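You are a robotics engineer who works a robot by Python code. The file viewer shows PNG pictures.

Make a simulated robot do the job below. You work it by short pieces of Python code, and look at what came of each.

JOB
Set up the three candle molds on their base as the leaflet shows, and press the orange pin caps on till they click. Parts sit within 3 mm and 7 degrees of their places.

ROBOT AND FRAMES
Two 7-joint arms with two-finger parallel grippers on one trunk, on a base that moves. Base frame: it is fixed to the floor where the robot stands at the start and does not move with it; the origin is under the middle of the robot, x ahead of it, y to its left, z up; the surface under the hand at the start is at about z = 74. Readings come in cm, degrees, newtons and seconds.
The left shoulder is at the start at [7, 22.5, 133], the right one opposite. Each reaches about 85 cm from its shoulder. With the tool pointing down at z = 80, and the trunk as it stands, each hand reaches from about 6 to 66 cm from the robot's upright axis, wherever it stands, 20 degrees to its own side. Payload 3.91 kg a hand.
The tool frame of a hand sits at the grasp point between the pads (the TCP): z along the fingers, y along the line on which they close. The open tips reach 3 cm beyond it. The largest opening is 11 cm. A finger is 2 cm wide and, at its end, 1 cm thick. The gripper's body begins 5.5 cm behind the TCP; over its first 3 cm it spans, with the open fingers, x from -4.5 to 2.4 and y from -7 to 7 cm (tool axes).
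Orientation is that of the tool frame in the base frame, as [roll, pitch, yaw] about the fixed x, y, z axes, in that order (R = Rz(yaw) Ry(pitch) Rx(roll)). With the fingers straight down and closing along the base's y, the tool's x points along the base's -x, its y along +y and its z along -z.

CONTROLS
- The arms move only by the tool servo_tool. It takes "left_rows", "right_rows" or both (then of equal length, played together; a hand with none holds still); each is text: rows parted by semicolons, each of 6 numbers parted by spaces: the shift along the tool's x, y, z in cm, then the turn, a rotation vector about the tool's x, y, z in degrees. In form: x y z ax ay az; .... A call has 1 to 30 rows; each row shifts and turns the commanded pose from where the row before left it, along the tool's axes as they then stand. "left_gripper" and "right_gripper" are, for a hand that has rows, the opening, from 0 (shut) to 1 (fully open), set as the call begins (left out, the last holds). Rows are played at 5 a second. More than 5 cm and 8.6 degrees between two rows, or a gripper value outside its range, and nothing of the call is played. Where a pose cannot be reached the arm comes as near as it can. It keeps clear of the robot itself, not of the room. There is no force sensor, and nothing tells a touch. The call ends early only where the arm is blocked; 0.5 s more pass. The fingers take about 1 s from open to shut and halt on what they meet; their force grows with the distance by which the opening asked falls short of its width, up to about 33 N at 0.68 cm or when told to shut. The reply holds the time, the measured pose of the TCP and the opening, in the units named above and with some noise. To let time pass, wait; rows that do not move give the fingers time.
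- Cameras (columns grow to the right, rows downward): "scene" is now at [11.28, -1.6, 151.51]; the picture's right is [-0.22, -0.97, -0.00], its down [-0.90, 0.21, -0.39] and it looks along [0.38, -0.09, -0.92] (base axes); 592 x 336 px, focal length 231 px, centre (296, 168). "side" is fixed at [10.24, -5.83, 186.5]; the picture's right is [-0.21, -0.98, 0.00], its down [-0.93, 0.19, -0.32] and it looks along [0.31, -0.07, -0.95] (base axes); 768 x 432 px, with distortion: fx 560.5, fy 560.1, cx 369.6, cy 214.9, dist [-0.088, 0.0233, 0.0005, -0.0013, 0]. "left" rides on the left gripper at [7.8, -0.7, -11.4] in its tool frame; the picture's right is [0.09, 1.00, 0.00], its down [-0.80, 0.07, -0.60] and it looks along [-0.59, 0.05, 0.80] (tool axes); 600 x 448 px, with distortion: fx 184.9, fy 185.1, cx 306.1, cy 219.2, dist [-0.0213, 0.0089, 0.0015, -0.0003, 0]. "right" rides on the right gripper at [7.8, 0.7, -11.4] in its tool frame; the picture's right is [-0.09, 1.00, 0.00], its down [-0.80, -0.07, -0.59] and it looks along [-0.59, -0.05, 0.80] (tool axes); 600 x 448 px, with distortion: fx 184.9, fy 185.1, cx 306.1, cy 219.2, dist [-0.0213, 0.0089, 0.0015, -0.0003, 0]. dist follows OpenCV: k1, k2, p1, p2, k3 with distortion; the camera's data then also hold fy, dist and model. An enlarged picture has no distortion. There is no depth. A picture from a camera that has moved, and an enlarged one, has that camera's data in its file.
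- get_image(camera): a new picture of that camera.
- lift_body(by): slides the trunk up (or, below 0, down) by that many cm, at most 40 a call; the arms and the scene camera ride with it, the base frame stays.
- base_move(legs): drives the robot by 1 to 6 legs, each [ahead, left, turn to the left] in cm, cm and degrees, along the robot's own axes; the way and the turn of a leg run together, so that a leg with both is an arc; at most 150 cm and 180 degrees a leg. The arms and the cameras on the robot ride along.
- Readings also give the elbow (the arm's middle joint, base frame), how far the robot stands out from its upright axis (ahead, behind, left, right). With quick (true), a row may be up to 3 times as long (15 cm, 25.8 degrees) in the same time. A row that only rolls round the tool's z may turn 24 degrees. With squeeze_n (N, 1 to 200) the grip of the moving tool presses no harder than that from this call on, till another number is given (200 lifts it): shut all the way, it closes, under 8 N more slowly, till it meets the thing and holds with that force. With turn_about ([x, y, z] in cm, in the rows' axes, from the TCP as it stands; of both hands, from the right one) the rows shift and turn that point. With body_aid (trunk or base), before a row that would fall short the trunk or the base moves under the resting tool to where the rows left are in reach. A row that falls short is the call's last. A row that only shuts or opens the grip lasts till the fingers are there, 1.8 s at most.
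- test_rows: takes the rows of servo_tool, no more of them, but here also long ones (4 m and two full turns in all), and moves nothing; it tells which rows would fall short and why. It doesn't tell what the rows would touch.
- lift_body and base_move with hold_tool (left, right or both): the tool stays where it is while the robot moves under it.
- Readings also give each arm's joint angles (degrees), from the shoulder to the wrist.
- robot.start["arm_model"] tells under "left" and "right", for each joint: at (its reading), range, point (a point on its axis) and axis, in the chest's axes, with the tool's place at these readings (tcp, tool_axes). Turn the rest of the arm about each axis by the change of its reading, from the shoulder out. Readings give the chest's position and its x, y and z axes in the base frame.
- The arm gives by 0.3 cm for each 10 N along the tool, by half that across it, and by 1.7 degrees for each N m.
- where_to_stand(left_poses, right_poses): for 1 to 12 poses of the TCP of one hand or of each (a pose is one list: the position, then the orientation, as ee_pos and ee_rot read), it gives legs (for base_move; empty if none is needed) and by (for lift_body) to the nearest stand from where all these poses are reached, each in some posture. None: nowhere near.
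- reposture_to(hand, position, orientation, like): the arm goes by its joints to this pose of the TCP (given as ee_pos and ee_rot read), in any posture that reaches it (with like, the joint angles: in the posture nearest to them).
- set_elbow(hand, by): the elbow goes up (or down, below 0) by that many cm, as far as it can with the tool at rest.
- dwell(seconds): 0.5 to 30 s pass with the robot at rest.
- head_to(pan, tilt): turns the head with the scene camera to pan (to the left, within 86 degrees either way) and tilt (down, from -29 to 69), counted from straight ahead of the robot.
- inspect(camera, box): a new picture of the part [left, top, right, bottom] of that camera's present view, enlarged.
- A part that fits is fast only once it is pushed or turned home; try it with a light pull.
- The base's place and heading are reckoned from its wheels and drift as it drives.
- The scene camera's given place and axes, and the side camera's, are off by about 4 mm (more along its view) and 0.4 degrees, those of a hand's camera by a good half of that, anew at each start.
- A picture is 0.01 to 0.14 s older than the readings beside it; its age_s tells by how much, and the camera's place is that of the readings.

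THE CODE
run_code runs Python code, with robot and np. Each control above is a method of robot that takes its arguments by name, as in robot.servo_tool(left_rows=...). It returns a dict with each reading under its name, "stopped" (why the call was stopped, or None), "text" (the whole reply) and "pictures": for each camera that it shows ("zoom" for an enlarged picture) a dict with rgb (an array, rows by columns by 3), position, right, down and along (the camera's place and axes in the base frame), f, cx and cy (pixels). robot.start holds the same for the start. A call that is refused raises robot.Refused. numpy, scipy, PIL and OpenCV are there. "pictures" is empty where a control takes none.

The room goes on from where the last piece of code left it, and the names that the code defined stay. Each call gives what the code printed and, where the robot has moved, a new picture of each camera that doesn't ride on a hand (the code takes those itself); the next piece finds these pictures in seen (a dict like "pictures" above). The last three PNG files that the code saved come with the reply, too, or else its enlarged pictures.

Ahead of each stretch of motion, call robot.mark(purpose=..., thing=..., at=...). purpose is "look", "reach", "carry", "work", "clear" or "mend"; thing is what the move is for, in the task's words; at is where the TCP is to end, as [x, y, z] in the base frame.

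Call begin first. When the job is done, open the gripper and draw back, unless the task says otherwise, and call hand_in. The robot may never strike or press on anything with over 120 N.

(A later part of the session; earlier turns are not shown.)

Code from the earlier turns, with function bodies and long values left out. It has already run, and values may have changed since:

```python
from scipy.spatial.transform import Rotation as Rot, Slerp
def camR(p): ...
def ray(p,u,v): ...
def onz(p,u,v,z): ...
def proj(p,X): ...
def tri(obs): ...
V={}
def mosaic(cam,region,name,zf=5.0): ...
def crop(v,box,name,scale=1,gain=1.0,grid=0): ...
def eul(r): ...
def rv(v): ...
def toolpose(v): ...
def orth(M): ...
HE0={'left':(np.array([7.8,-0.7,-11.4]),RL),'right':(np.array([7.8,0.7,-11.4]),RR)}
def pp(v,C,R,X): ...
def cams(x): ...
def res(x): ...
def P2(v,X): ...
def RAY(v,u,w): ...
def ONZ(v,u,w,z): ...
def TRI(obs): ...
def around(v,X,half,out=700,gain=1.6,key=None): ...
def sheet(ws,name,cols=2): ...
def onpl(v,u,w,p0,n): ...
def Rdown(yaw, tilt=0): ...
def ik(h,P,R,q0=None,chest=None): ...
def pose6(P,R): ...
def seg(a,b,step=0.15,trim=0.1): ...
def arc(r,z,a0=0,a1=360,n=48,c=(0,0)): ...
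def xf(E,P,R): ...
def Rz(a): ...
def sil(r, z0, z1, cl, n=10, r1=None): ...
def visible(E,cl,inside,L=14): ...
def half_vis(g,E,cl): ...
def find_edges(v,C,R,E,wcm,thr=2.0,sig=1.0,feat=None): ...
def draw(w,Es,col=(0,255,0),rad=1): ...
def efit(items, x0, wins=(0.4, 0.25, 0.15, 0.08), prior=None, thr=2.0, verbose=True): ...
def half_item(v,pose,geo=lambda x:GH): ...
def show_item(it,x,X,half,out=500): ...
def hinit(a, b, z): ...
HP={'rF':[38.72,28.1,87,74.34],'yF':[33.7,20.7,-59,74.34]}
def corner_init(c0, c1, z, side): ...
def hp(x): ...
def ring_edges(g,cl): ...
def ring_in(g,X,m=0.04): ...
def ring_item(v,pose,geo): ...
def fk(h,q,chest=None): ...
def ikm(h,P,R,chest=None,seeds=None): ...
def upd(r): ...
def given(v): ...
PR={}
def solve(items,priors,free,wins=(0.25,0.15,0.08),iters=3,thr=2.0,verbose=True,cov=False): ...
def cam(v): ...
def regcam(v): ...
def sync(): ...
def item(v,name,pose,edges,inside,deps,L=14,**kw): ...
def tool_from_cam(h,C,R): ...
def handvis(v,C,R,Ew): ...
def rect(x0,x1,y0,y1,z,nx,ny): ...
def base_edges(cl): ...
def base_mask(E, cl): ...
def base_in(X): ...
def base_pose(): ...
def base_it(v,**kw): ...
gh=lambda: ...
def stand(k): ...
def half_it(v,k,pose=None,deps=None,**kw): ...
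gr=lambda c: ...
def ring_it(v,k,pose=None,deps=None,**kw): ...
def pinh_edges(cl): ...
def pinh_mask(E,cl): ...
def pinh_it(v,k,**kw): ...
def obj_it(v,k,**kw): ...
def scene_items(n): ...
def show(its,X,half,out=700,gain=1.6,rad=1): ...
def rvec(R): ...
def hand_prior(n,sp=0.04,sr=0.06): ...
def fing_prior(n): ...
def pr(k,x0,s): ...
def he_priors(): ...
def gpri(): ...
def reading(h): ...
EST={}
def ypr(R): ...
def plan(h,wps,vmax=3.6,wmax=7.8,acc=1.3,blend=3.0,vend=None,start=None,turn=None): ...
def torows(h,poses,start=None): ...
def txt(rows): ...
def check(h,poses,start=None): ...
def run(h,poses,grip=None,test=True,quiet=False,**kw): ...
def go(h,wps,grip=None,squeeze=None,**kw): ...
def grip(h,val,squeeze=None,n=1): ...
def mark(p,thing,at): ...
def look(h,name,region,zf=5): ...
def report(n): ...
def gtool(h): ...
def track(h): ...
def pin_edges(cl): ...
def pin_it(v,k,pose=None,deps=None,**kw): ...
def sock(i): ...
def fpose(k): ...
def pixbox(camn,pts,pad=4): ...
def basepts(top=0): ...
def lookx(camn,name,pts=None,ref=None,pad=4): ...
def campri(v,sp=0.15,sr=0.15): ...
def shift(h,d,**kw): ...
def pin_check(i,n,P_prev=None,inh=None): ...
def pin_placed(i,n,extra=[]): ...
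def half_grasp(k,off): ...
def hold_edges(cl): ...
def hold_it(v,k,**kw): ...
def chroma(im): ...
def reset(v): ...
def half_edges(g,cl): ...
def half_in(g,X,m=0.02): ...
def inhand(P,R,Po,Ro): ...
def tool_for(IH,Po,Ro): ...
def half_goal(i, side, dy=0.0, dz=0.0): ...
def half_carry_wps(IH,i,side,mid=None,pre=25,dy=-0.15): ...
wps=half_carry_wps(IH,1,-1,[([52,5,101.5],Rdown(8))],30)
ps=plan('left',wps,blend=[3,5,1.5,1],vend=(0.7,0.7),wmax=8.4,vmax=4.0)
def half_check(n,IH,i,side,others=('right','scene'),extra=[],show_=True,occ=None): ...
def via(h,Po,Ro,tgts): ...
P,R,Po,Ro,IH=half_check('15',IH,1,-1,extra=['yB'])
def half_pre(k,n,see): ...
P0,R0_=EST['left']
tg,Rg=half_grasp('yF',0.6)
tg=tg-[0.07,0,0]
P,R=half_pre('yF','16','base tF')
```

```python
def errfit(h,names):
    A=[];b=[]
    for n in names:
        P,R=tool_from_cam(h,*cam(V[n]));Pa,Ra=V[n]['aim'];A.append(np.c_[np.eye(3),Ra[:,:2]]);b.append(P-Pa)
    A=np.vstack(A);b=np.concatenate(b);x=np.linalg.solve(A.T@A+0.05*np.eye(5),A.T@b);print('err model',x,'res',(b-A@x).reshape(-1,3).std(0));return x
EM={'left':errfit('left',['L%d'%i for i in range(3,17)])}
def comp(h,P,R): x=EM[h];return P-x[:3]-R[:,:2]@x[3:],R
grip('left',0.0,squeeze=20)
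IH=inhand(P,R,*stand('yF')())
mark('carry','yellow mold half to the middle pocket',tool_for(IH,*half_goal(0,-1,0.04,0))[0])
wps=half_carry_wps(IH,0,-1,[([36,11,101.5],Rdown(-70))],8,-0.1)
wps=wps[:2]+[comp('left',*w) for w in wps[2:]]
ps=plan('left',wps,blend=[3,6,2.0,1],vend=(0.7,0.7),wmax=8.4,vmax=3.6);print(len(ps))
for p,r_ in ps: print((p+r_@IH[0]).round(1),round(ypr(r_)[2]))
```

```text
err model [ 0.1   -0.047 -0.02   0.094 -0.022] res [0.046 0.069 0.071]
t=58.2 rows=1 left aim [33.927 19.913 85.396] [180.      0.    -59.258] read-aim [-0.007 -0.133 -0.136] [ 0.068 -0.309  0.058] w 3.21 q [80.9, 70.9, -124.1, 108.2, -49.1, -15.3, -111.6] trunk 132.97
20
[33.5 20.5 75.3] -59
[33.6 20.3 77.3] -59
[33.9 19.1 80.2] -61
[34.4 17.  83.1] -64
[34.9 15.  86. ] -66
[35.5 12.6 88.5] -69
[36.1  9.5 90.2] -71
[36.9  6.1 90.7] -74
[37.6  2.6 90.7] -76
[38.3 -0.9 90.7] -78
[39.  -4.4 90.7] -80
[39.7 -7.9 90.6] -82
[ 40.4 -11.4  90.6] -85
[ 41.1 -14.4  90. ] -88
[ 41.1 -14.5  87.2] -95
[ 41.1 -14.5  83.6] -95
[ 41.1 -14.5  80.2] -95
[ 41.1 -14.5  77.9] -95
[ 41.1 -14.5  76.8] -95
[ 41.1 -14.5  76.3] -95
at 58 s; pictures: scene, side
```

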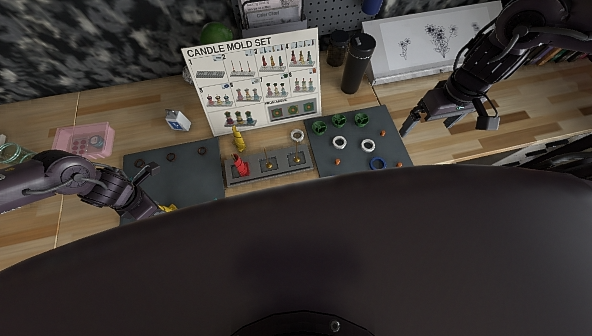

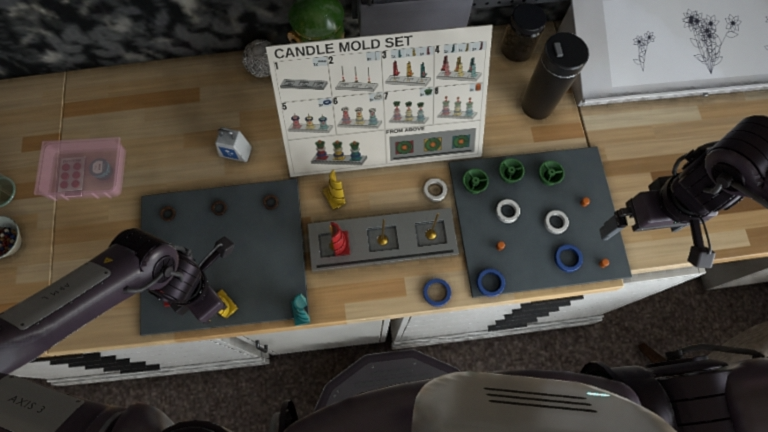

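```python
def plan(h,wps,vmax=3.8,wmax=8.3,acc=1.3,blend=3.0,vend=None,start=None,lat=1.2):
    P0,R0_=start or EST[h];Ps=[np.array(P0,float)]+[np.array(w[0],float) for w in wps];Rs=[R0_]+[w[1] for w in wps]
    D=[];Q=[];S=[0];Ls=[]
    for i in range(len(wps)):
        a=rvec(Rs[i].T@Rs[i+1]);L=max(np.linalg.norm(Ps[i+1]-Ps[i]),np.linalg.norm(a)*vmax/wmax,1e-6);n=max(2,int(L/0.02))
        for t in np.arange(n)/n: D.append(Ps[i]+(Ps[i+1]-Ps[i])*t);Q.append(i+t)
        S.append(len(D))
    D=np.array(D+[Ps[-1]]);Q=np.array(Q+[len(wps)]);D0=D.copy()
    for j,c in enumerate(S[1:-1]):
        b=blend[j] if hasattr(blend,'__len__') else blend
        m=int(min(b/0.02,(c-S[j])*(1 if j==0 else .5),(S[j+2]-c)*(1 if j==len(S)-3 else .5)))
        if m>1:
            t=np.linspace(0,1,2*m+1)[:,None];D[c-m:c+m+1]=(1-t)**2*D0[c-m]+2*t*(1-t)*D0[c]+t*t*D0[c+m]
    sl=Slerp(np.arange(len(Rs)),Rot.from_matrix(np.array(Rs)));RR_=sl(np.clip(Q,0,len(wps)))
    dD=np.diff(D,axis=0);ds=np.maximum(np.linalg.norm(dD,axis=1),np.degrees((RR_[:-1].inv()*RR_[1:]).magnitude())*vmax/wmax)+1e-9;s=np.r_[0,np.cumsum(ds)];L=s[-1]
    sm=(s[1:]+s[:-1])/2;v=np.minimum(vmax,np.minimum(np.sqrt(2*acc*sm),np.sqrt(2*acc*(L-sm))))
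    if len(ds)>12:
        T_=dD/ds[:,None];k=np.zeros(len(ds));k[5:-5]=np.linalg.norm(T_[10:]-T_[:-10],axis=1)/(sm[10:]-sm[:-10]);v=np.minimum(v,np.maximum(0.5,np.sqrt(lat/(k+1e-9))))
    if vend: v=np.minimum(v,np.sqrt(vend[0]**2+2*acc*np.maximum(0,L-sm-vend[1])))
    for i in range(1,len(v)): v[i]=min(v[i],np.sqrt(v[i-1]**2+2*acc*ds[i]))
    for i in range(len(v)-2,-1,-1): v[i]=min(v[i],np.sqrt(v[i+1]**2+2*acc*ds[i]))
    T=np.r_[0,np.cumsum(ds/v)];n=max(1,int(np.ceil(T[-1])));idx=np.interp(np.arange(1,n+1)*T[-1]/n,T,np.arange(len(T)))
    return [(np.array([np.interp(i,np.arange(len(D)),D[:,k]) for k in range(3)]),sl(np.clip(np.interp(i,np.arange(len(Q)),Q),0,len(wps))).as_matrix()) for i in idx]
def half_carry_wps(IH,i,side,mid=None,pre=0,dy=-0.1):
    P0,R0_=EST['left'];Po,Ro=half_goal(i,side,dy,1.25);Pg,Rg=tool_for(IH,Po,Ro)
    a=tool_for(IH,np.r_[Po[:2],91.2],Ro@Rz(pre));b=tool_for(IH,np.r_[Po[:2],85],Ro)
    return [(P0+[0,0,3.5],R0_)]+(mid or [])+[comp('left',*w) for w in(a,b,(Pg,Rg))]
wps=half_carry_wps(IH,0,-1,[([36,11,102],Rdown(-70))],0)
ps=plan('left',wps,blend=[3,6,2.0,1],vend=(0.7,0.7));print(len(ps))
print(np.array([(p+r_@IH[0]) for p,r_ in ps[-12:]]).round(1))
run('left',ps)
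P,R,Po,Ro,IH=half_check('17',IH,0,-1,extra=['w1','b1'])
```

```text
21
[[ 38.4  -1.6  91.2]
 [ 39.2  -5.3  91.2]
 [ 40.   -9.   91.2]
 [ 40.6 -12.   91.2]
 [ 41.  -13.8  90.9]
 [ 41.1 -14.5  89.8]
 [ 41.1 -14.5  87.4]
 [ 41.1 -14.5  83.8]
 [ 41.1 -14.5  80.3]
 [ 41.1 -14.5  77.9]
 [ 41.1 -14.5  76.8]
 [ 41.1 -14.5  76.3]]
t=63.2 rows=21 left aim [ 41.058 -15.239  87.063] [180.072  -0.03  -94.714] read-aim [ 0.172 -0.181 -0.173] [ 0.128 -0.039  0.214] w 3.21 q [84.0, 4.8, -121.4, 80.1, -57.5, -0.8, -102.8] trunk 133.13
L17base:239/0.15 L17w1:106/0.09 L17b1:168/0.13
L17 tool [ 41.277 -15.494  86.967] [179.899   0.02  -94.542] | vs aim [ 0.218 -0.255 -0.096] [0.064 0.168 0.172] | vs given [ 0.159 -0.154  0.058  0.181  0.089 -0.001]
L17o:255/0.11 R17o:284/0.17 C17o:164/0.24
half - seat (base axes) [0.086 0.028 1.097] rot [-0.056  0.132  0.642] | slip [-0.022 -0.007  0.078] [ 0.041  0.106 -0.47 ]
at 63 s; pictures: scene, side, a.png
```

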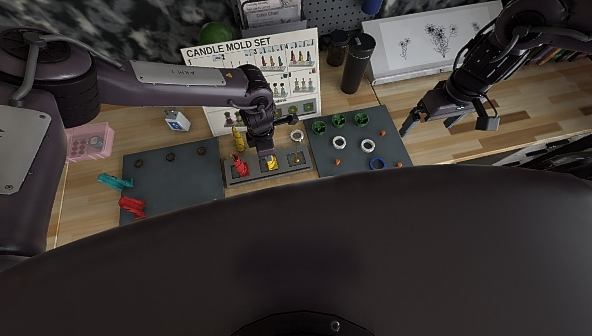

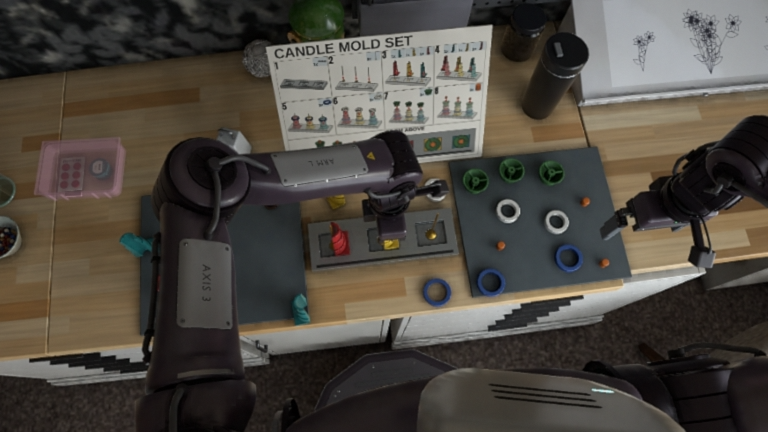

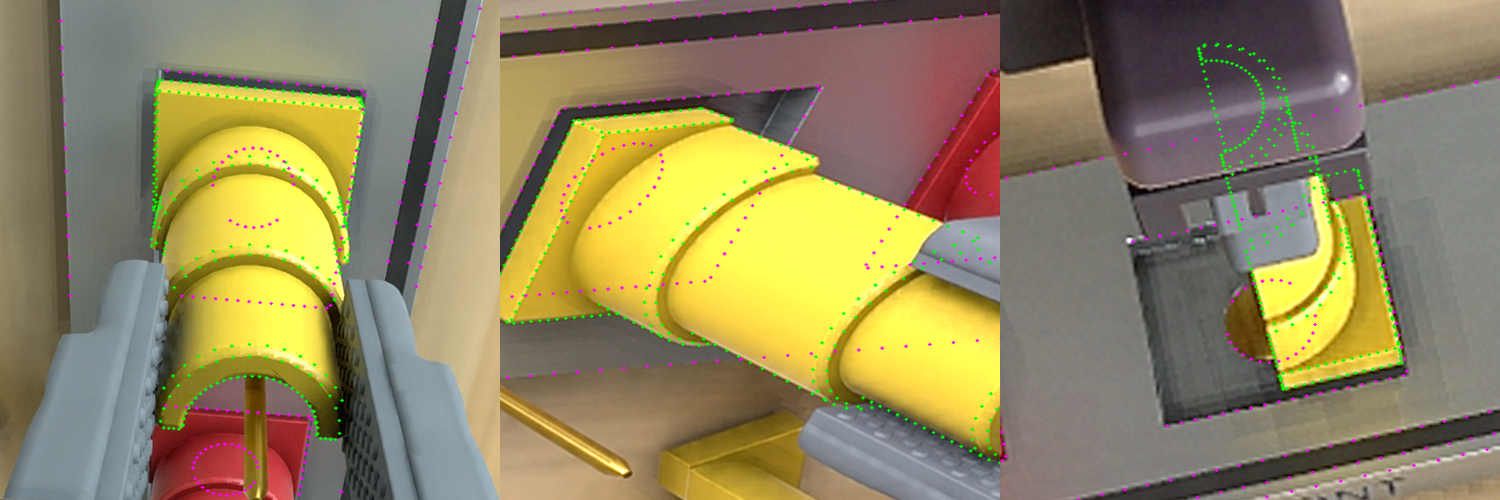

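```python
def half_insert(i,side,Po,Ro,entry=-0.05,end=0.08):
    z=(Po-sock(i))[2];Rb=base_pose()[1];ex=(Rb.T@(Po-sock(i)))[0];b=Rb@[-np.clip(ex,-.02,.02),0,0]
    tg=[half_goal(i,side,entry,max(z-0.12,0.98)),half_goal(i,side,entry,0.68),half_goal(i,side,(entry+end)/2,0.32),half_goal(i,side,end,0.08),half_goal(i,side,end,-0.04)]
    run('left',via('left',Po,Ro,[(p+b,r_) for p,r_ in tg]))
half_insert(0,-1,Po,Ro)
P,R,Po,Ro,IH=half_check('18',IH,0,-1,extra=['w1','b1'])
```

```text
t=64.4 rows=5 left aim [ 40.912 -15.344  85.924] [180.203   0.026 -95.355] read-aim [ 0.198 -0.136  0.056] [ 0.056 -0.203  0.355] w 3.21 q [82.9, 4.1, -122.2, 79.1, -56.5, -1.7, -103.4] trunk 133.13
L18base:193/0.09 L18w1:102/0.09 L18b1:167/0.13
L18 tool [ 41.109 -15.563  85.951] [180.315  -0.042 -95.056] | vs aim [ 0.197 -0.219  0.027] [-0.077 -0.105  0.3  ] | vs given [ 0.183 -0.102 -0.014 -0.108  0.137  0.055]
L18o:226/0.1 R18o:266/0.25 C18o:147/0.2
half - seat (base axes) [ 0.015 -0.088  0.046] rot [-0.369 -0.288 -0.067] | slip [ 0.022 -0.005  0.035] [0.005 0.25  0.194]
at 64 s; pictures: scene, side, a.png
```

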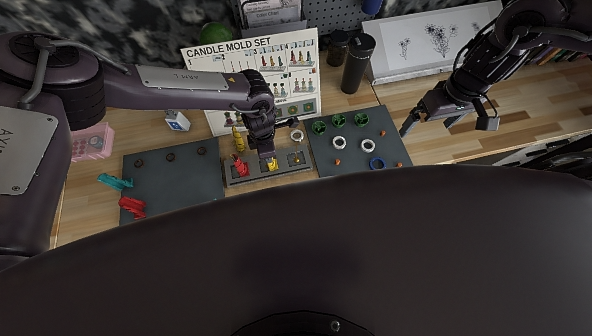

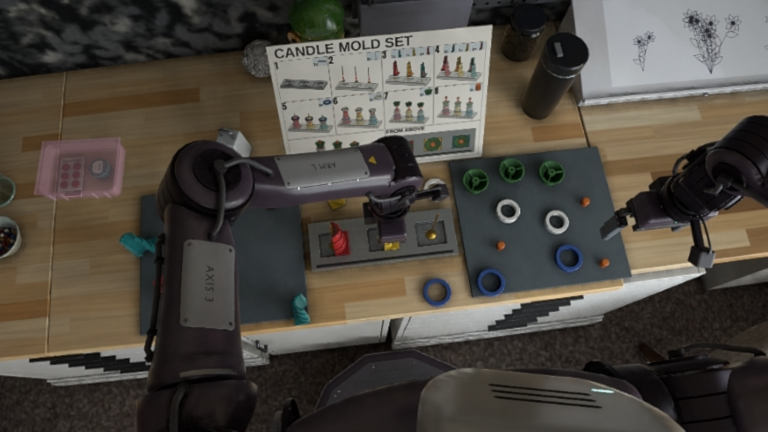

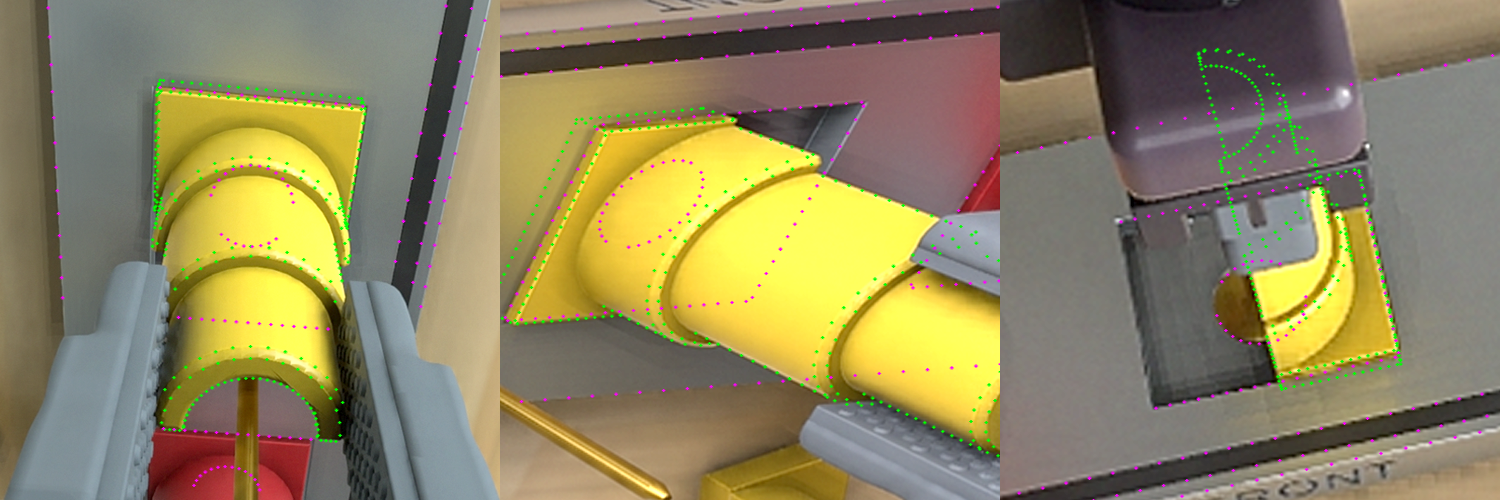

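```python
def to_half(k,off,thing,prev,zc=94.5,z2=93):
    mark('clear',prev,EST['left'][0]+[0,0,7])
    grip('left',0.5)
    P0,R0_=EST['left'];tg,Rg=comp('left',*half_grasp(k,off));tg=tg+[0,0,0.05]
    mark('reach',thing,tg)
    go('left',[(np.r_[P0[:2],zc],R0_),(np.r_[tg[:2],z2],Rg),(tg,Rg)],blend=[2.5,3],vend=(0.8,0.5))
EM['left']=errfit('left',['L%d'%i for i in range(3,19)])
to_half('tL',0.65,'teal mold half','yellow mold half')
P,R=half_pre('tL','19','p3')
```

```text
err model [ 0.121 -0.059 -0.022  0.115 -0.036] res [0.053 0.068 0.07 ]
t=65.4 rows=1 left aim [ 40.912 -15.344  85.924] [180.203   0.026 -95.355] read-aim [ 0.138 -0.186 -0.074] [ 0.056 -0.203  0.355] w 5.52 q [82.9, 4.0, -122.2, 78.9, -56.5, -1.6, -103.5] trunk 133.13
t=71.4 rows=24 left aim [48.405 33.732 85.468] [180.      0.      2.043] read-aim [-0.105 -0.042 -0.178] [-0.196 -0.108  0.456] w 5.52 q [78.6, 58.5, -119.2, 63.7, -51.6, 10.7, -72.2] trunk 133.19
L19tL:333/0.07 L19p3:40/0.13
L19 tool [48.631 33.717 85.319] [179.88   -0.186   2.23 ] | vs aim [ 0.226 -0.015 -0.149] [-0.113 -0.19   0.187] | vs given [ 0.213  0.057 -0.142  0.076 -0.023 -0.071]
half top in tool [-0.648 -0.002  1.791] yaw diff 0.18690110404208315 tips above step 0.34328745214105805
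at 71 s; pictures: scene, side, a.png
```

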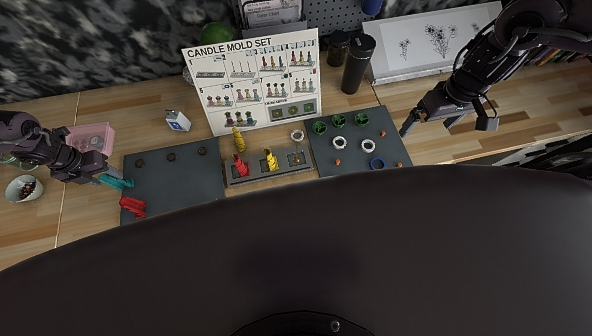

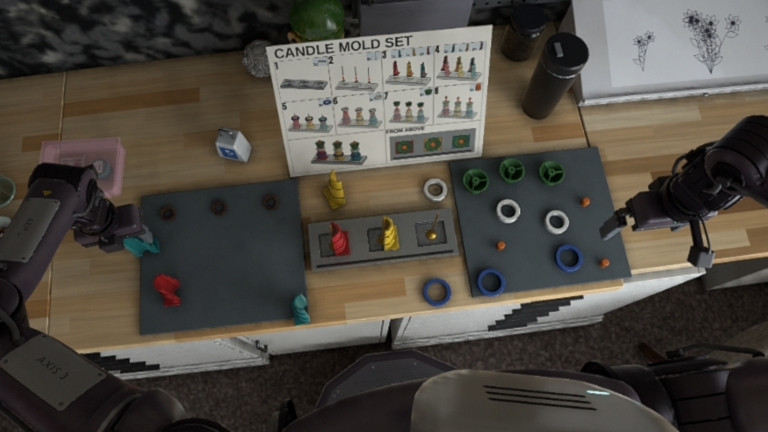

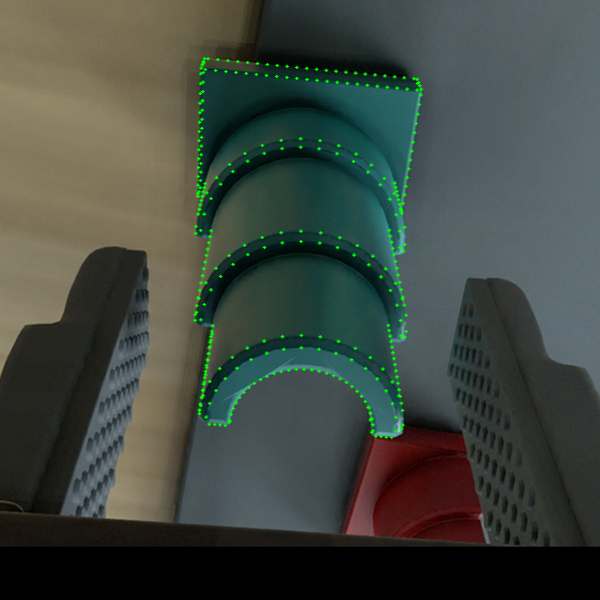

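```python
grip('left',0.0,squeeze=20)
IH=inhand(P,R,*stand('tL')())
mark('carry','teal mold half to the right pocket',tool_for(IH,*half_goal(-1,-1,0.04,0))[0])
wps=half_carry_wps(IH,-1,-1,[([47,14,102],Rdown(-35))],0)
ps=plan('left',wps,blend=[3,8,2.0,1],vend=(0.7,0.7),vmax=4.4);print(len(ps))
print(np.array([(p+r_@IH[0]) for p,r_ in ps]).round(1))
run('left',ps)
P,R,Po,Ro,IH=half_check('20',IH,-1,-1,extra=['w1','b1','b2','w2'])
```

```text
t=72.9 rows=1 left aim [48.405 33.732 85.468] [180.      0.      2.043] read-aim [ 0.015 -0.062 -0.158] [-0.211  0.292  0.357] w 3.21 q [78.5, 58.0, -119.2, 63.0, -51.9, 11.1, -72.3] trunk 133.19
25
[[ 47.7  33.7  75.4]
 [ 47.7  33.3  77.3]
 [ 47.6  32.   79.3]
 [ 47.4  29.4  81.1]
 [ 47.2  25.9  83.5]
 [ 46.9  22.4  85.9]
 [ 46.7  18.7  88.2]
 [ 46.3  14.8  89.9]
 [ 45.8  10.7  90.9]
 [ 45.1   6.4  91.2]
 [ 44.4   2.1  91.2]
 [ 43.8  -2.1  91.2]
 [ 43.1  -6.4  91.2]
 [ 42.4 -10.7  91.2]
 [ 41.7 -15.   91.2]
 [ 41.1 -19.1  91.2]
 [ 40.6 -22.   91.2]
 [ 40.3 -23.7  90.9]
 [ 40.2 -24.4  89.8]
 [ 40.2 -24.4  87.5]
 [ 40.2 -24.4  83.9]
 [ 40.2 -24.4  80.3]
 [ 40.2 -24.4  77.9]
 [ 40.2 -24.4  76.8]
 [ 40.2 -24.4  76.3]]
t=78.7 rows=25 left aim [ 40.174 -25.086  87.092] [179.88   -0.186 -94.676] read-aim [ 0.166 -0.124 -0.042] [ 0.084 -0.027  0.276] w 3.21 q [82.7, -13.9, -123.6, 62.8, -57.8, 7.4, -98.6] trunk 132.96
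L20base:150/0.16 L20w1:161/0.13 L20b1:167/0.15 L20b2:166/0.1 L20w2:0/0
L20 tool [ 40.402 -25.34   87.096] [179.947  -0.391 -94.512] | vs aim [ 0.228 -0.254  0.004] [-0.21  -0.05   0.165] | vs given [ 0.22  -0.002  0.023 -0.043 -0.125 -0.086]
L20o:249/0.09 R20o:277/0.16 C20o:244/0.41
half - seat (base axes) [0.065 0.002 1.255] rot [-0.447  0.122  0.789] | slip [-0.012  0.033  0.019] [-0.188  0.242 -0.625]
at 79 s; pictures: scene, side, a.png
```

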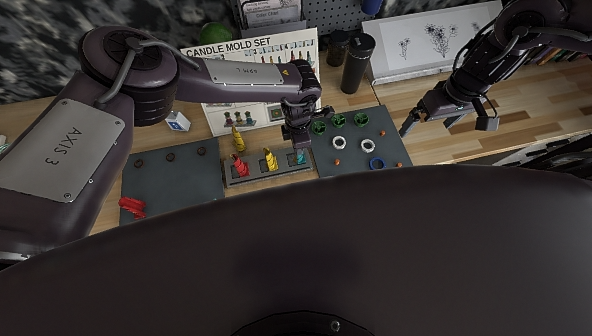

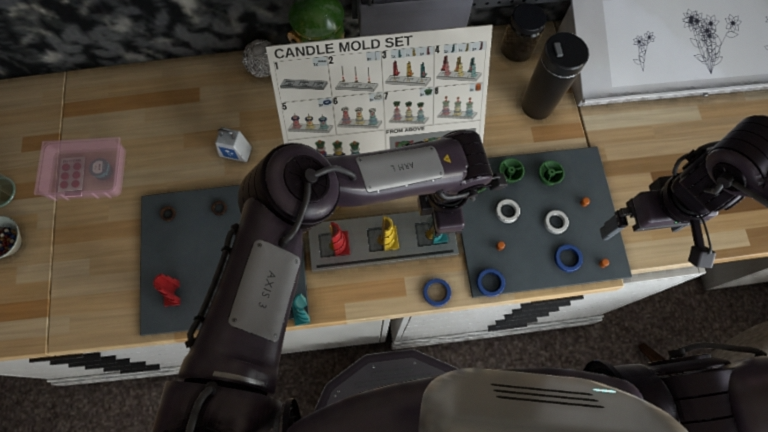

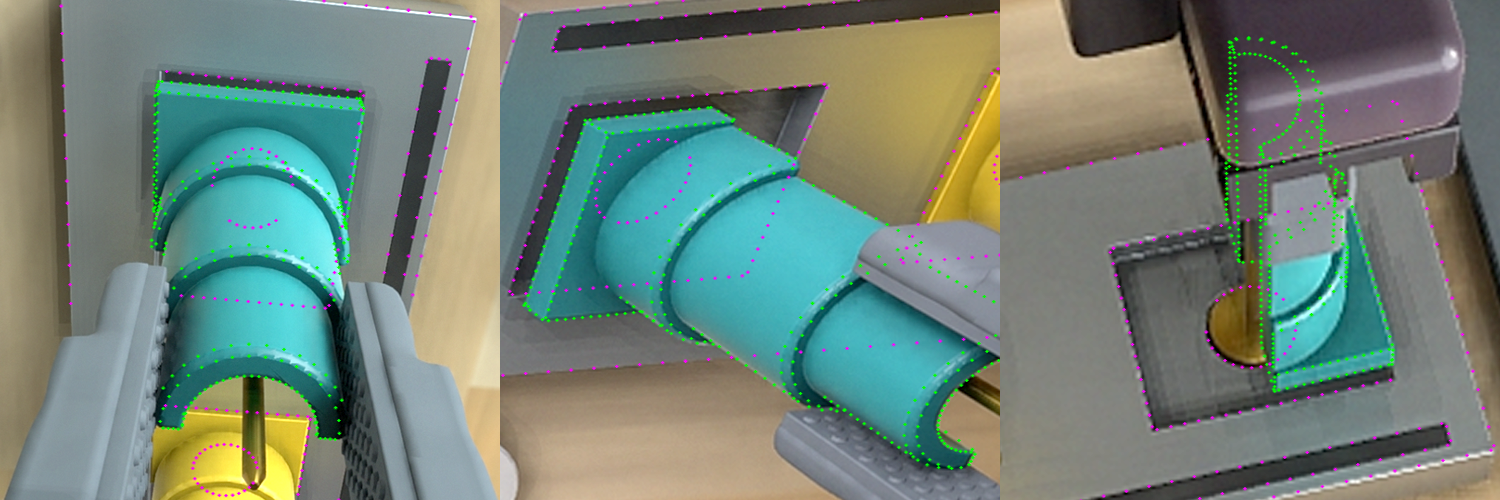

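```python
half_insert(-1,-1,Po,Ro)
P,R,Po,Ro,IH=half_check('21',IH,-1,-1,extra=['w1','b1','b2'])
```

```text
t=79.9 rows=5 left aim [ 40.047 -25.238  85.794] [180.      0.262 -95.465] read-aim [ 0.313 -0.062 -0.024] [ 0.038 -0.004  0.165] w 3.21 q [79.6, -14.2, -121.6, 59.7, -59.9, 4.9, -102.2] trunk 132.79
L21base:145/0.15 L21w1:159/0.13 L21b1:168/0.13 L21b2:168/0.11
L21 tool [ 40.315 -25.445  85.862] [180.051   0.204 -95.32 ] | vs aim [ 0.268 -0.207  0.068] [-0.062 -0.046  0.145] | vs given [ 0.091 -0.185  0.082 -0.093 -0.04  -0.06 ]
L21o:224/0.08 R21o:263/0.2 C21o:223/0.66
half - seat (base axes) [ 0.011 -0.009  0.024] rot [0.045 0.022 0.013] | slip [0.011 0.005 0.003] [-0.006  0.103 -0.032]
at 80 s; pictures: scene, side, a.png
```

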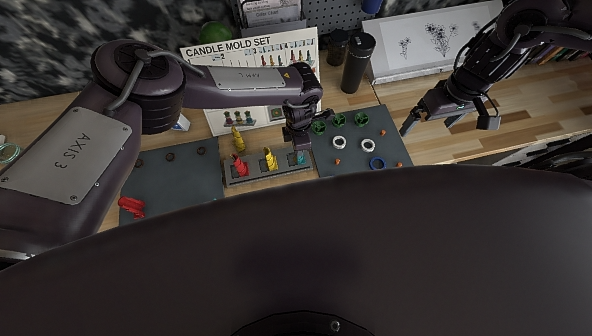

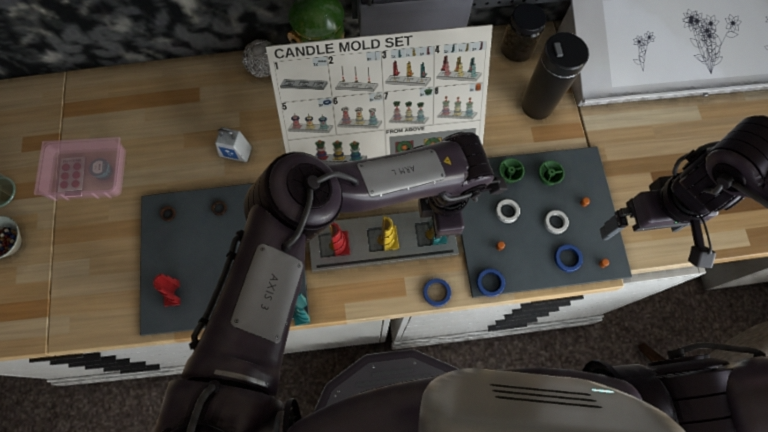

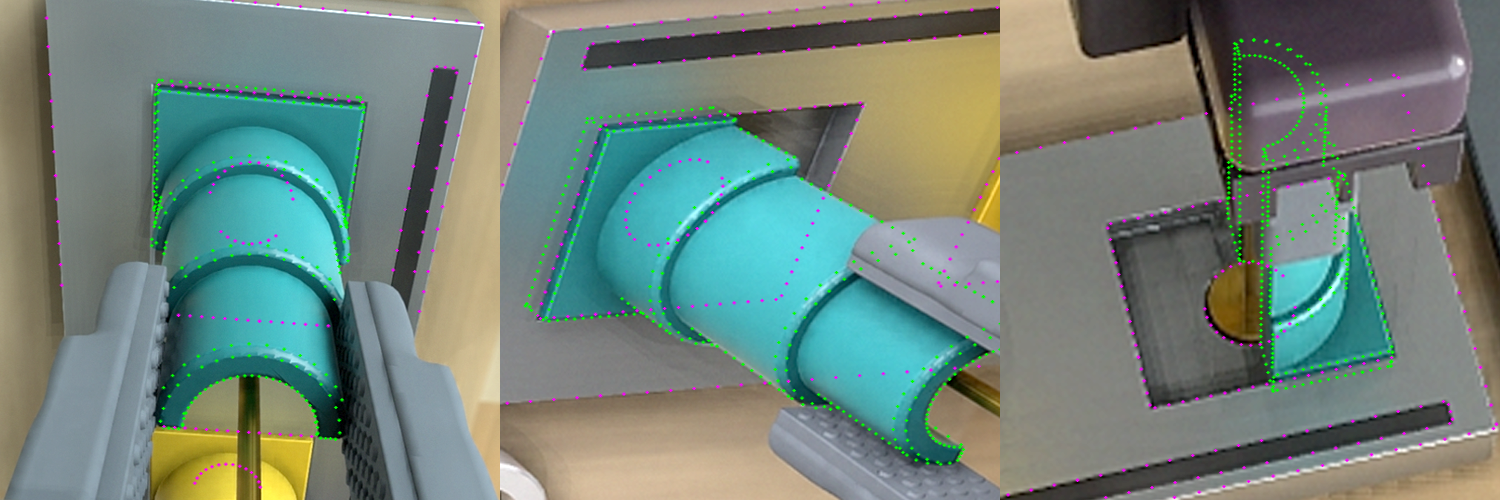

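```python
EM['left']=errfit('left',['L%d'%i for i in range(3,22)])
mark('clear','teal mold half',EST['left'][0]+[0,0,7])
grip('left',0.5)
P0,R0_=EST['left'];tg,Rg=comp('left',*half_grasp('rF',0.9));tg=tg+[0,0,0.05]
wps=[(np.r_[P0[:2],94.5],Rdown(-85)),([39.5,2,94.5],Rdown(-5)),(np.r_[tg[:2],93],Rdown(ypr(Rg)[2]-10)),(tg+[0,0,3],Rg),(tg,Rg)]
ps=plan('left',wps,blend=[2.5,3,3,1],vend=(0.8,0.4),vmax=4.4,wmax=8.5);print(len(ps))
print(np.array([np.r_[p,ypr(r_)[2]] for p,r_ in ps]).round(1))
if len(ps)<=30:
    mark('reach','second red mold half',tg)
    run('left',ps)
    P,R=half_pre('rF','22','p3')
```

```text
err model [ 0.134 -0.062 -0.023  0.122 -0.048] res [0.058 0.064 0.073]
t=80.7 rows=1 left aim [ 40.047 -25.238  85.794] [180.      0.262 -95.465] read-aim [ 0.103 -0.042 -0.064] [0.048 0.096 0.166] w 5.51 q [79.5, -14.3, -121.7, 59.5, -59.9, 4.9, -102.2] trunk 132.79
31
[[ 40.  -25.2  86.5 -94.6]
 [ 40.  -25.2  88.4 -92.3]
 [ 40.  -25.2  91.3 -88.9]
 [ 40.  -25.1  93.3 -86.2]
 [ 40.  -24.7  94.  -84.6]
 [ 40.  -24.   94.5 -81.5]
 [ 40.  -22.4  94.5 -76.7]
 [ 39.9 -20.   94.5 -69.5]
 [ 39.9 -17.1  94.5 -61.2]
 [ 39.8 -14.3  94.5 -53. ]
 [ 39.8 -11.5  94.5 -44.7]
 [ 39.7  -8.7  94.5 -36.4]
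 [ 39.7  -5.9  94.5 -28.1]
 [ 39.6  -3.1  94.5 -19.9]
 [ 39.5  -0.2  94.5 -11.6]
 [ 39.5   2.6  94.5  -3.3]
 [ 39.4   5.3  94.3   5. ]
 [ 39.3   8.   94.2  13.3]
 [ 39.2  10.7  94.   21.5]
 [ 39.1  13.4  93.9  29.8]
 [ 39.   16.2  93.7  38.1]
 [ 38.9  18.9  93.6  46.4]
 [ 38.8  21.6  93.4  54.6]
 [ 38.7  24.3  93.2  62.9]
 [ 38.7  26.5  93.1  69.5]
 [ 38.6  27.9  92.8  74.3]
 [ 38.6  28.6  91.7  78.8]
 [ 38.6  28.7  89.7  83.6]
 [ 38.6  28.7  87.7  86.2]
 [ 38.6  28.7  86.1  86.2]
 [ 38.6  28.7  85.5  86.2]]
at 81 s; pictures: scene, side
```

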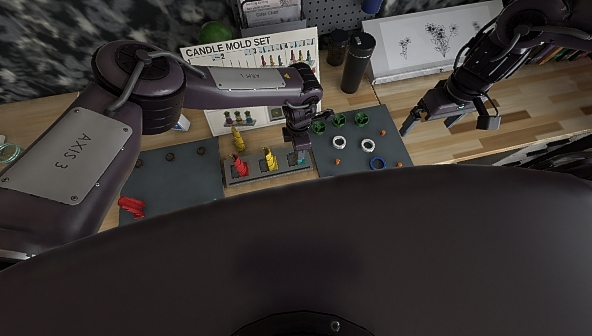

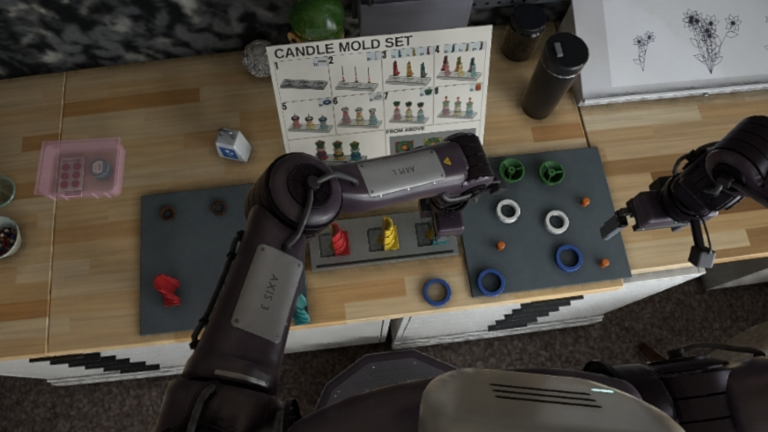

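```python
wps=[(np.r_[P0[:2],95.5],Rdown(-80)),([39.5,2,95],Rdown(-5)),(np.r_[tg[:2],94],Rdown(ypr(Rg)[2]-14)),(tg+[0,0,3],Rg),(tg,Rg)]
ps=plan('left',wps,blend=[3.5,3,3.5,1],vend=(0.8,0.4),vmax=4.4,wmax=8.5,lat=1.6);print(len(ps))
print(np.array([np.r_[p,ypr(r_)[2]] for p,r_ in ps[:7]+ps[-7:]]).round(1))
mark('reach','second red mold half',tg)
run('left',ps)
P,R=half_pre('rF','22','p3')
```

```text
29
[[ 40.  -25.2  86.5 -94.4]
 [ 40.  -25.2  88.4 -91.2]
 [ 40.  -25.2  91.6 -86.3]
 [ 40.  -24.9  94.  -81.7]
 [ 40.  -24.3  94.9 -78.5]
 [ 40.  -22.9  95.5 -73.6]
 [ 40.  -20.4  95.4 -66.7]
 [ 38.7  26.5  94.1  66. ]
 [ 38.6  28.1  93.3  72.3]
 [ 38.6  28.7  91.4  78.7]
 [ 38.6  28.7  89.3  84.1]
 [ 38.6  28.7  87.8  86.2]
 [ 38.6  28.7  86.1  86.2]
 [ 38.6  28.7  85.5  86.2]]
t=87.7 rows=29 left aim [38.602 28.701 85.468] [180.      0.     86.243] read-aim [-0.052 -0.221 -0.278] [-0.206 -0.087  0.157] w 5.51 q [72.3, 74.0, -111.1, 92.1, -51.7, -6.0, 18.4] trunk 133.12
L22rF:335/0.07 L22p3:40/0.07
L22 tool [38.76  28.636 85.253] [179.938   0.141  86.419] | vs aim [ 0.158 -0.064 -0.216] [-0.144 -0.053  0.176] | vs given [ 0.165  0.057 -0.036 -0.084  0.018 -0.071]
half top in tool [-0.773 -0.076  1.729] yaw diff 0.17585394308802904 tips above step 0.2768748886767609
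at 88 s; pictures: scene, side, a.png
```

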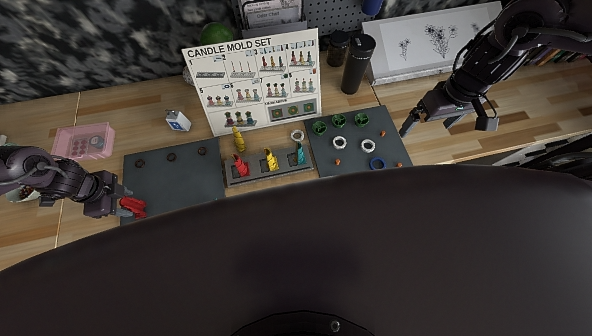

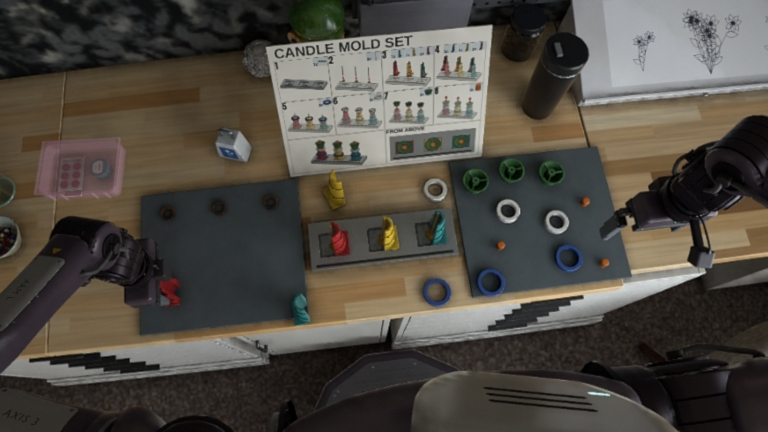

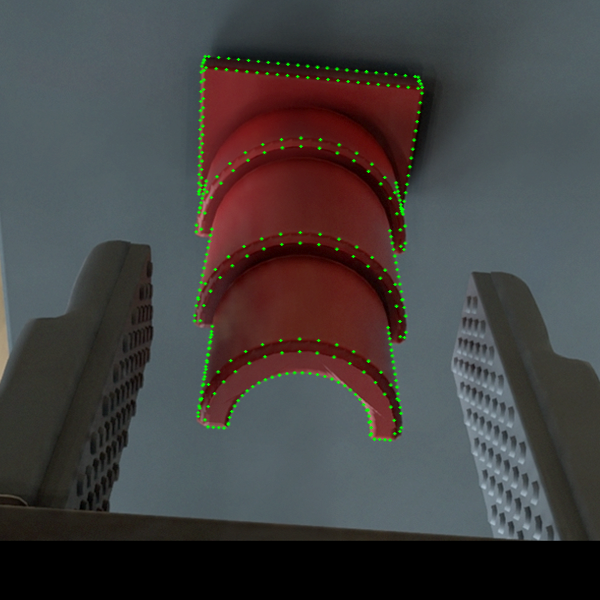

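```python
def toolview(n):
    v=dict(V[n]);h=v['cam'];d=PR['he_'+h];v['C'],v['R']=HE0[h][0]+d[:3],HE0[h][1]@rv(d[3:]);return v
ws=[]
for n in('L1','L22','L2','L4'):
    v=toolview(n);w=v['state']['left_grip_width']/2
    for s in(-1,1):
        a=around(v,[0.94,s*w,3],0.9,350,gain=2.2,key=f'{n}{s}');ws.append(draw(a,np.array([[0.94,s*w,3,0,0,0]]),rad=1.5))
sheet(ws,'a.png',4);print([V[n]['state']['left_grip_width'] for n in('L1','L22','L2','L4')])
```

```text
[11.0, 5.51, 3.33, 0.32]
at 88 s; pictures: a.png
```

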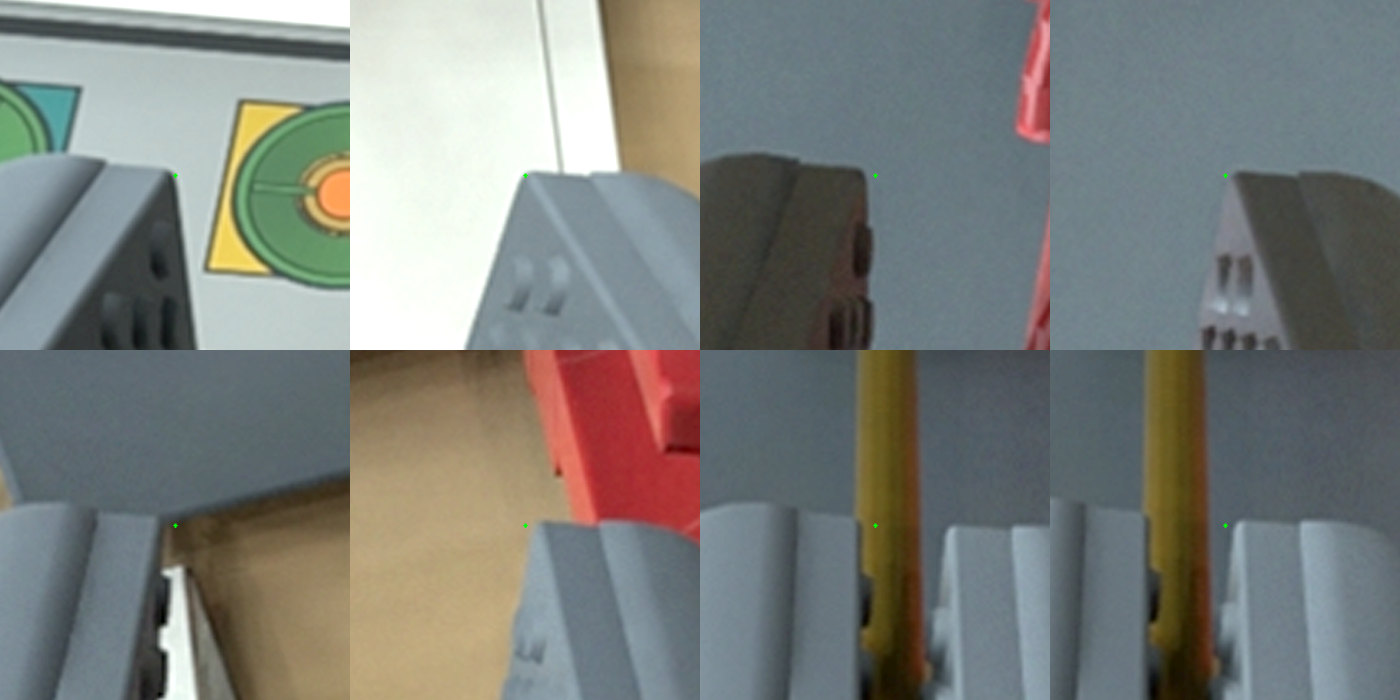

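```python
for h in('left','right'): PR['he_'+h][:3]+=np.array([0.09,0,-0.19])
EM['left']=errfit('left',['L%d'%i for i in range(3,23)])
P,R=report('L22');Ph,Rh=stand('rF')();t=R.T@(Ph+[0,0,9]-P);print(t)
def close_at(h,dtool,squeeze,n=5):
    P0,R0_=EST[h];p=(P0+R0_@np.array(dtool,float),R0_);return run(h,[p]*n,0.0,squeeze_n=squeeze)
close_at('left',[t[0]+0.93,t[1],-0.2],20,6)
v=look('left','L23',[170,10,450,240]);reset(v);v['aim']=EST['left']
PR['cam_L23'][:3]+=P-V['L22']['aim'][0]
its=[half_it(v,'rF')]
solve(its,[campri(v,.1,.1)],['cam_L23'],wins=(0.2,0.12,0.08,0.05));sync();P,R=report('L23')
IH=inhand(P,R,*stand('rF')());print(IH[0],R.T@(Ph+[0,0,9]-P))
sheet([show(its,Ph+[0,0,7],4.5,800)],'a.png',1)
```

```text
err model [ 0.136 -0.069 -0.222  0.028 -0.043] res [0.058 0.068 0.083]
L22 tool [38.755 28.546 85.063] [179.938   0.141  86.419] | vs aim [ 0.153 -0.154 -0.406] [-0.144 -0.053  0.176] | vs given [ 0.159 -0.034 -0.226 -0.084  0.018 -0.071]
[-0.683 -0.076  1.539]
t=89.1 rows=6 left aim [38.543 28.952 85.668] [180.      0.     86.243] read-aim [ 0.037 -0.062 -0.168] [-0.193  0.113  0.157] w 3.26 q [72.5, 74.4, -110.9, 92.2, -52.3, -5.8, 18.0] trunk 133.11
L23rF:255/0.09
L23 tool [38.706 28.861 85.248] [180.181   0.014  86.355] | vs aim [ 0.163 -0.091 -0.42 ] [-0.002  0.182  0.112] | vs given [ 0.168  0.124 -0.217  0.118 -0.028  0.095]
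[-0.996  0.029 10.723] [-0.998  0.001  1.723]
at 89 s; pictures: scene, side, a.png
```

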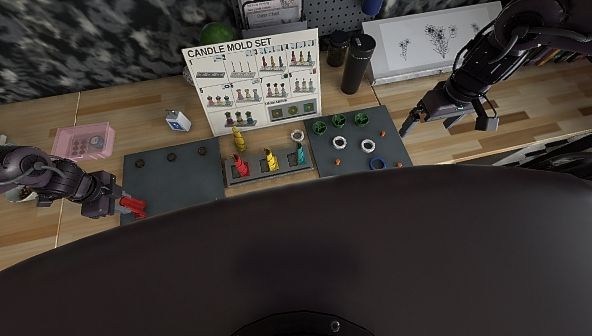

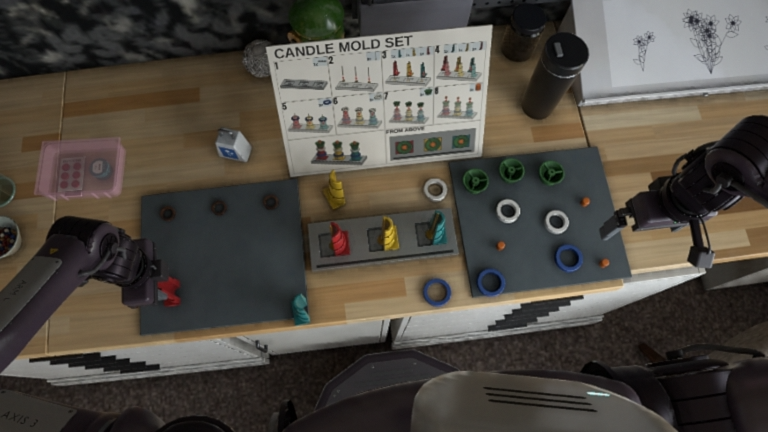

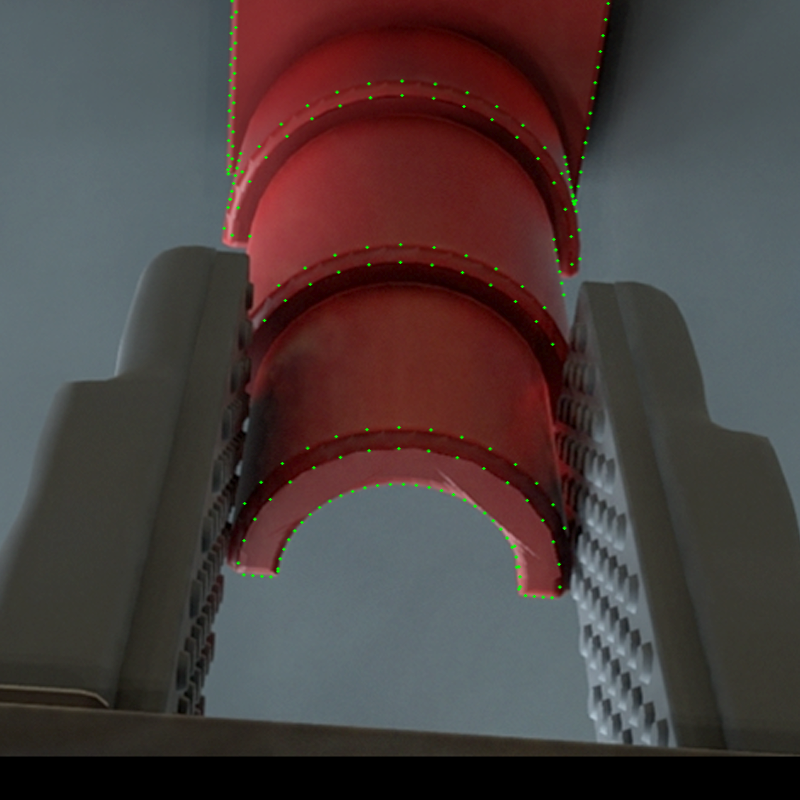

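```python
mark('carry','second red mold half to the left pocket',tool_for(IH,*half_goal(1,1,0.0,0))[0])
P0,R0_=EST['left']
a=comp('left',*tool_for(IH,*half_goal(1,1,6,3.8)));b=comp('left',*tool_for(IH,*half_goal(1,1,0.45,1.3)))
go('left',[(P0+[0,0,4.3],R0_),a,b],blend=[3,4],vend=(0.6,0.6))
P,R,Po,Ro,IH=half_check('24',IH,1,1,others=('scene','side'),extra=['yB','tF'])
```

```text
t=93.1 rows=15 left aim [42.089 -3.313 87.271] [180.181   0.014  85.249] read-aim [ 0.161 -0.087 -0.261] [0.015 0.017 0.051] w 3.26 q [73.3, 30.4, -104.5, 89.8, -66.8, -14.2, 58.7] trunk 132.95
L24base:118/0.21 L24yB:300/0.11 L24tF:285/0.1
Traceback (most recent call last):
  File "code56", line 6, in <module>
    P,R,Po,Ro,IH=half_check('24',IH,1,1,others=('scene','side'),extra=['yB','tF'])
                 ~~~~~~~~~~^^^^^^^^^^^^^^^^^^^^^^^^^^^^^^^^^^^^^^^^^^^^^^^^^^^^^^^
  File "code43", line 15, in half_check
    for w in ws: solve([base_it(w)],[campri(w)],['cam_'+w['name']],wins=(0.4,0.25,0.15,0.08),verbose=False)
                                     ~~~~~~^^^
  File "code31", line 16, in campri
    def campri(v,sp=0.15,sr=0.15): return pr('cam_'+v['name'],PR['cam_'+v['name']].copy(),[sp]*3+[sr]*3)
                                                              ~~^^^^^^^^^^^^^^^^^^
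KeyError: 'cam_S24'
at 93 s; pictures: scene, side, 653_zoom.png, 655_zoom.png, 656_zoom.png
```

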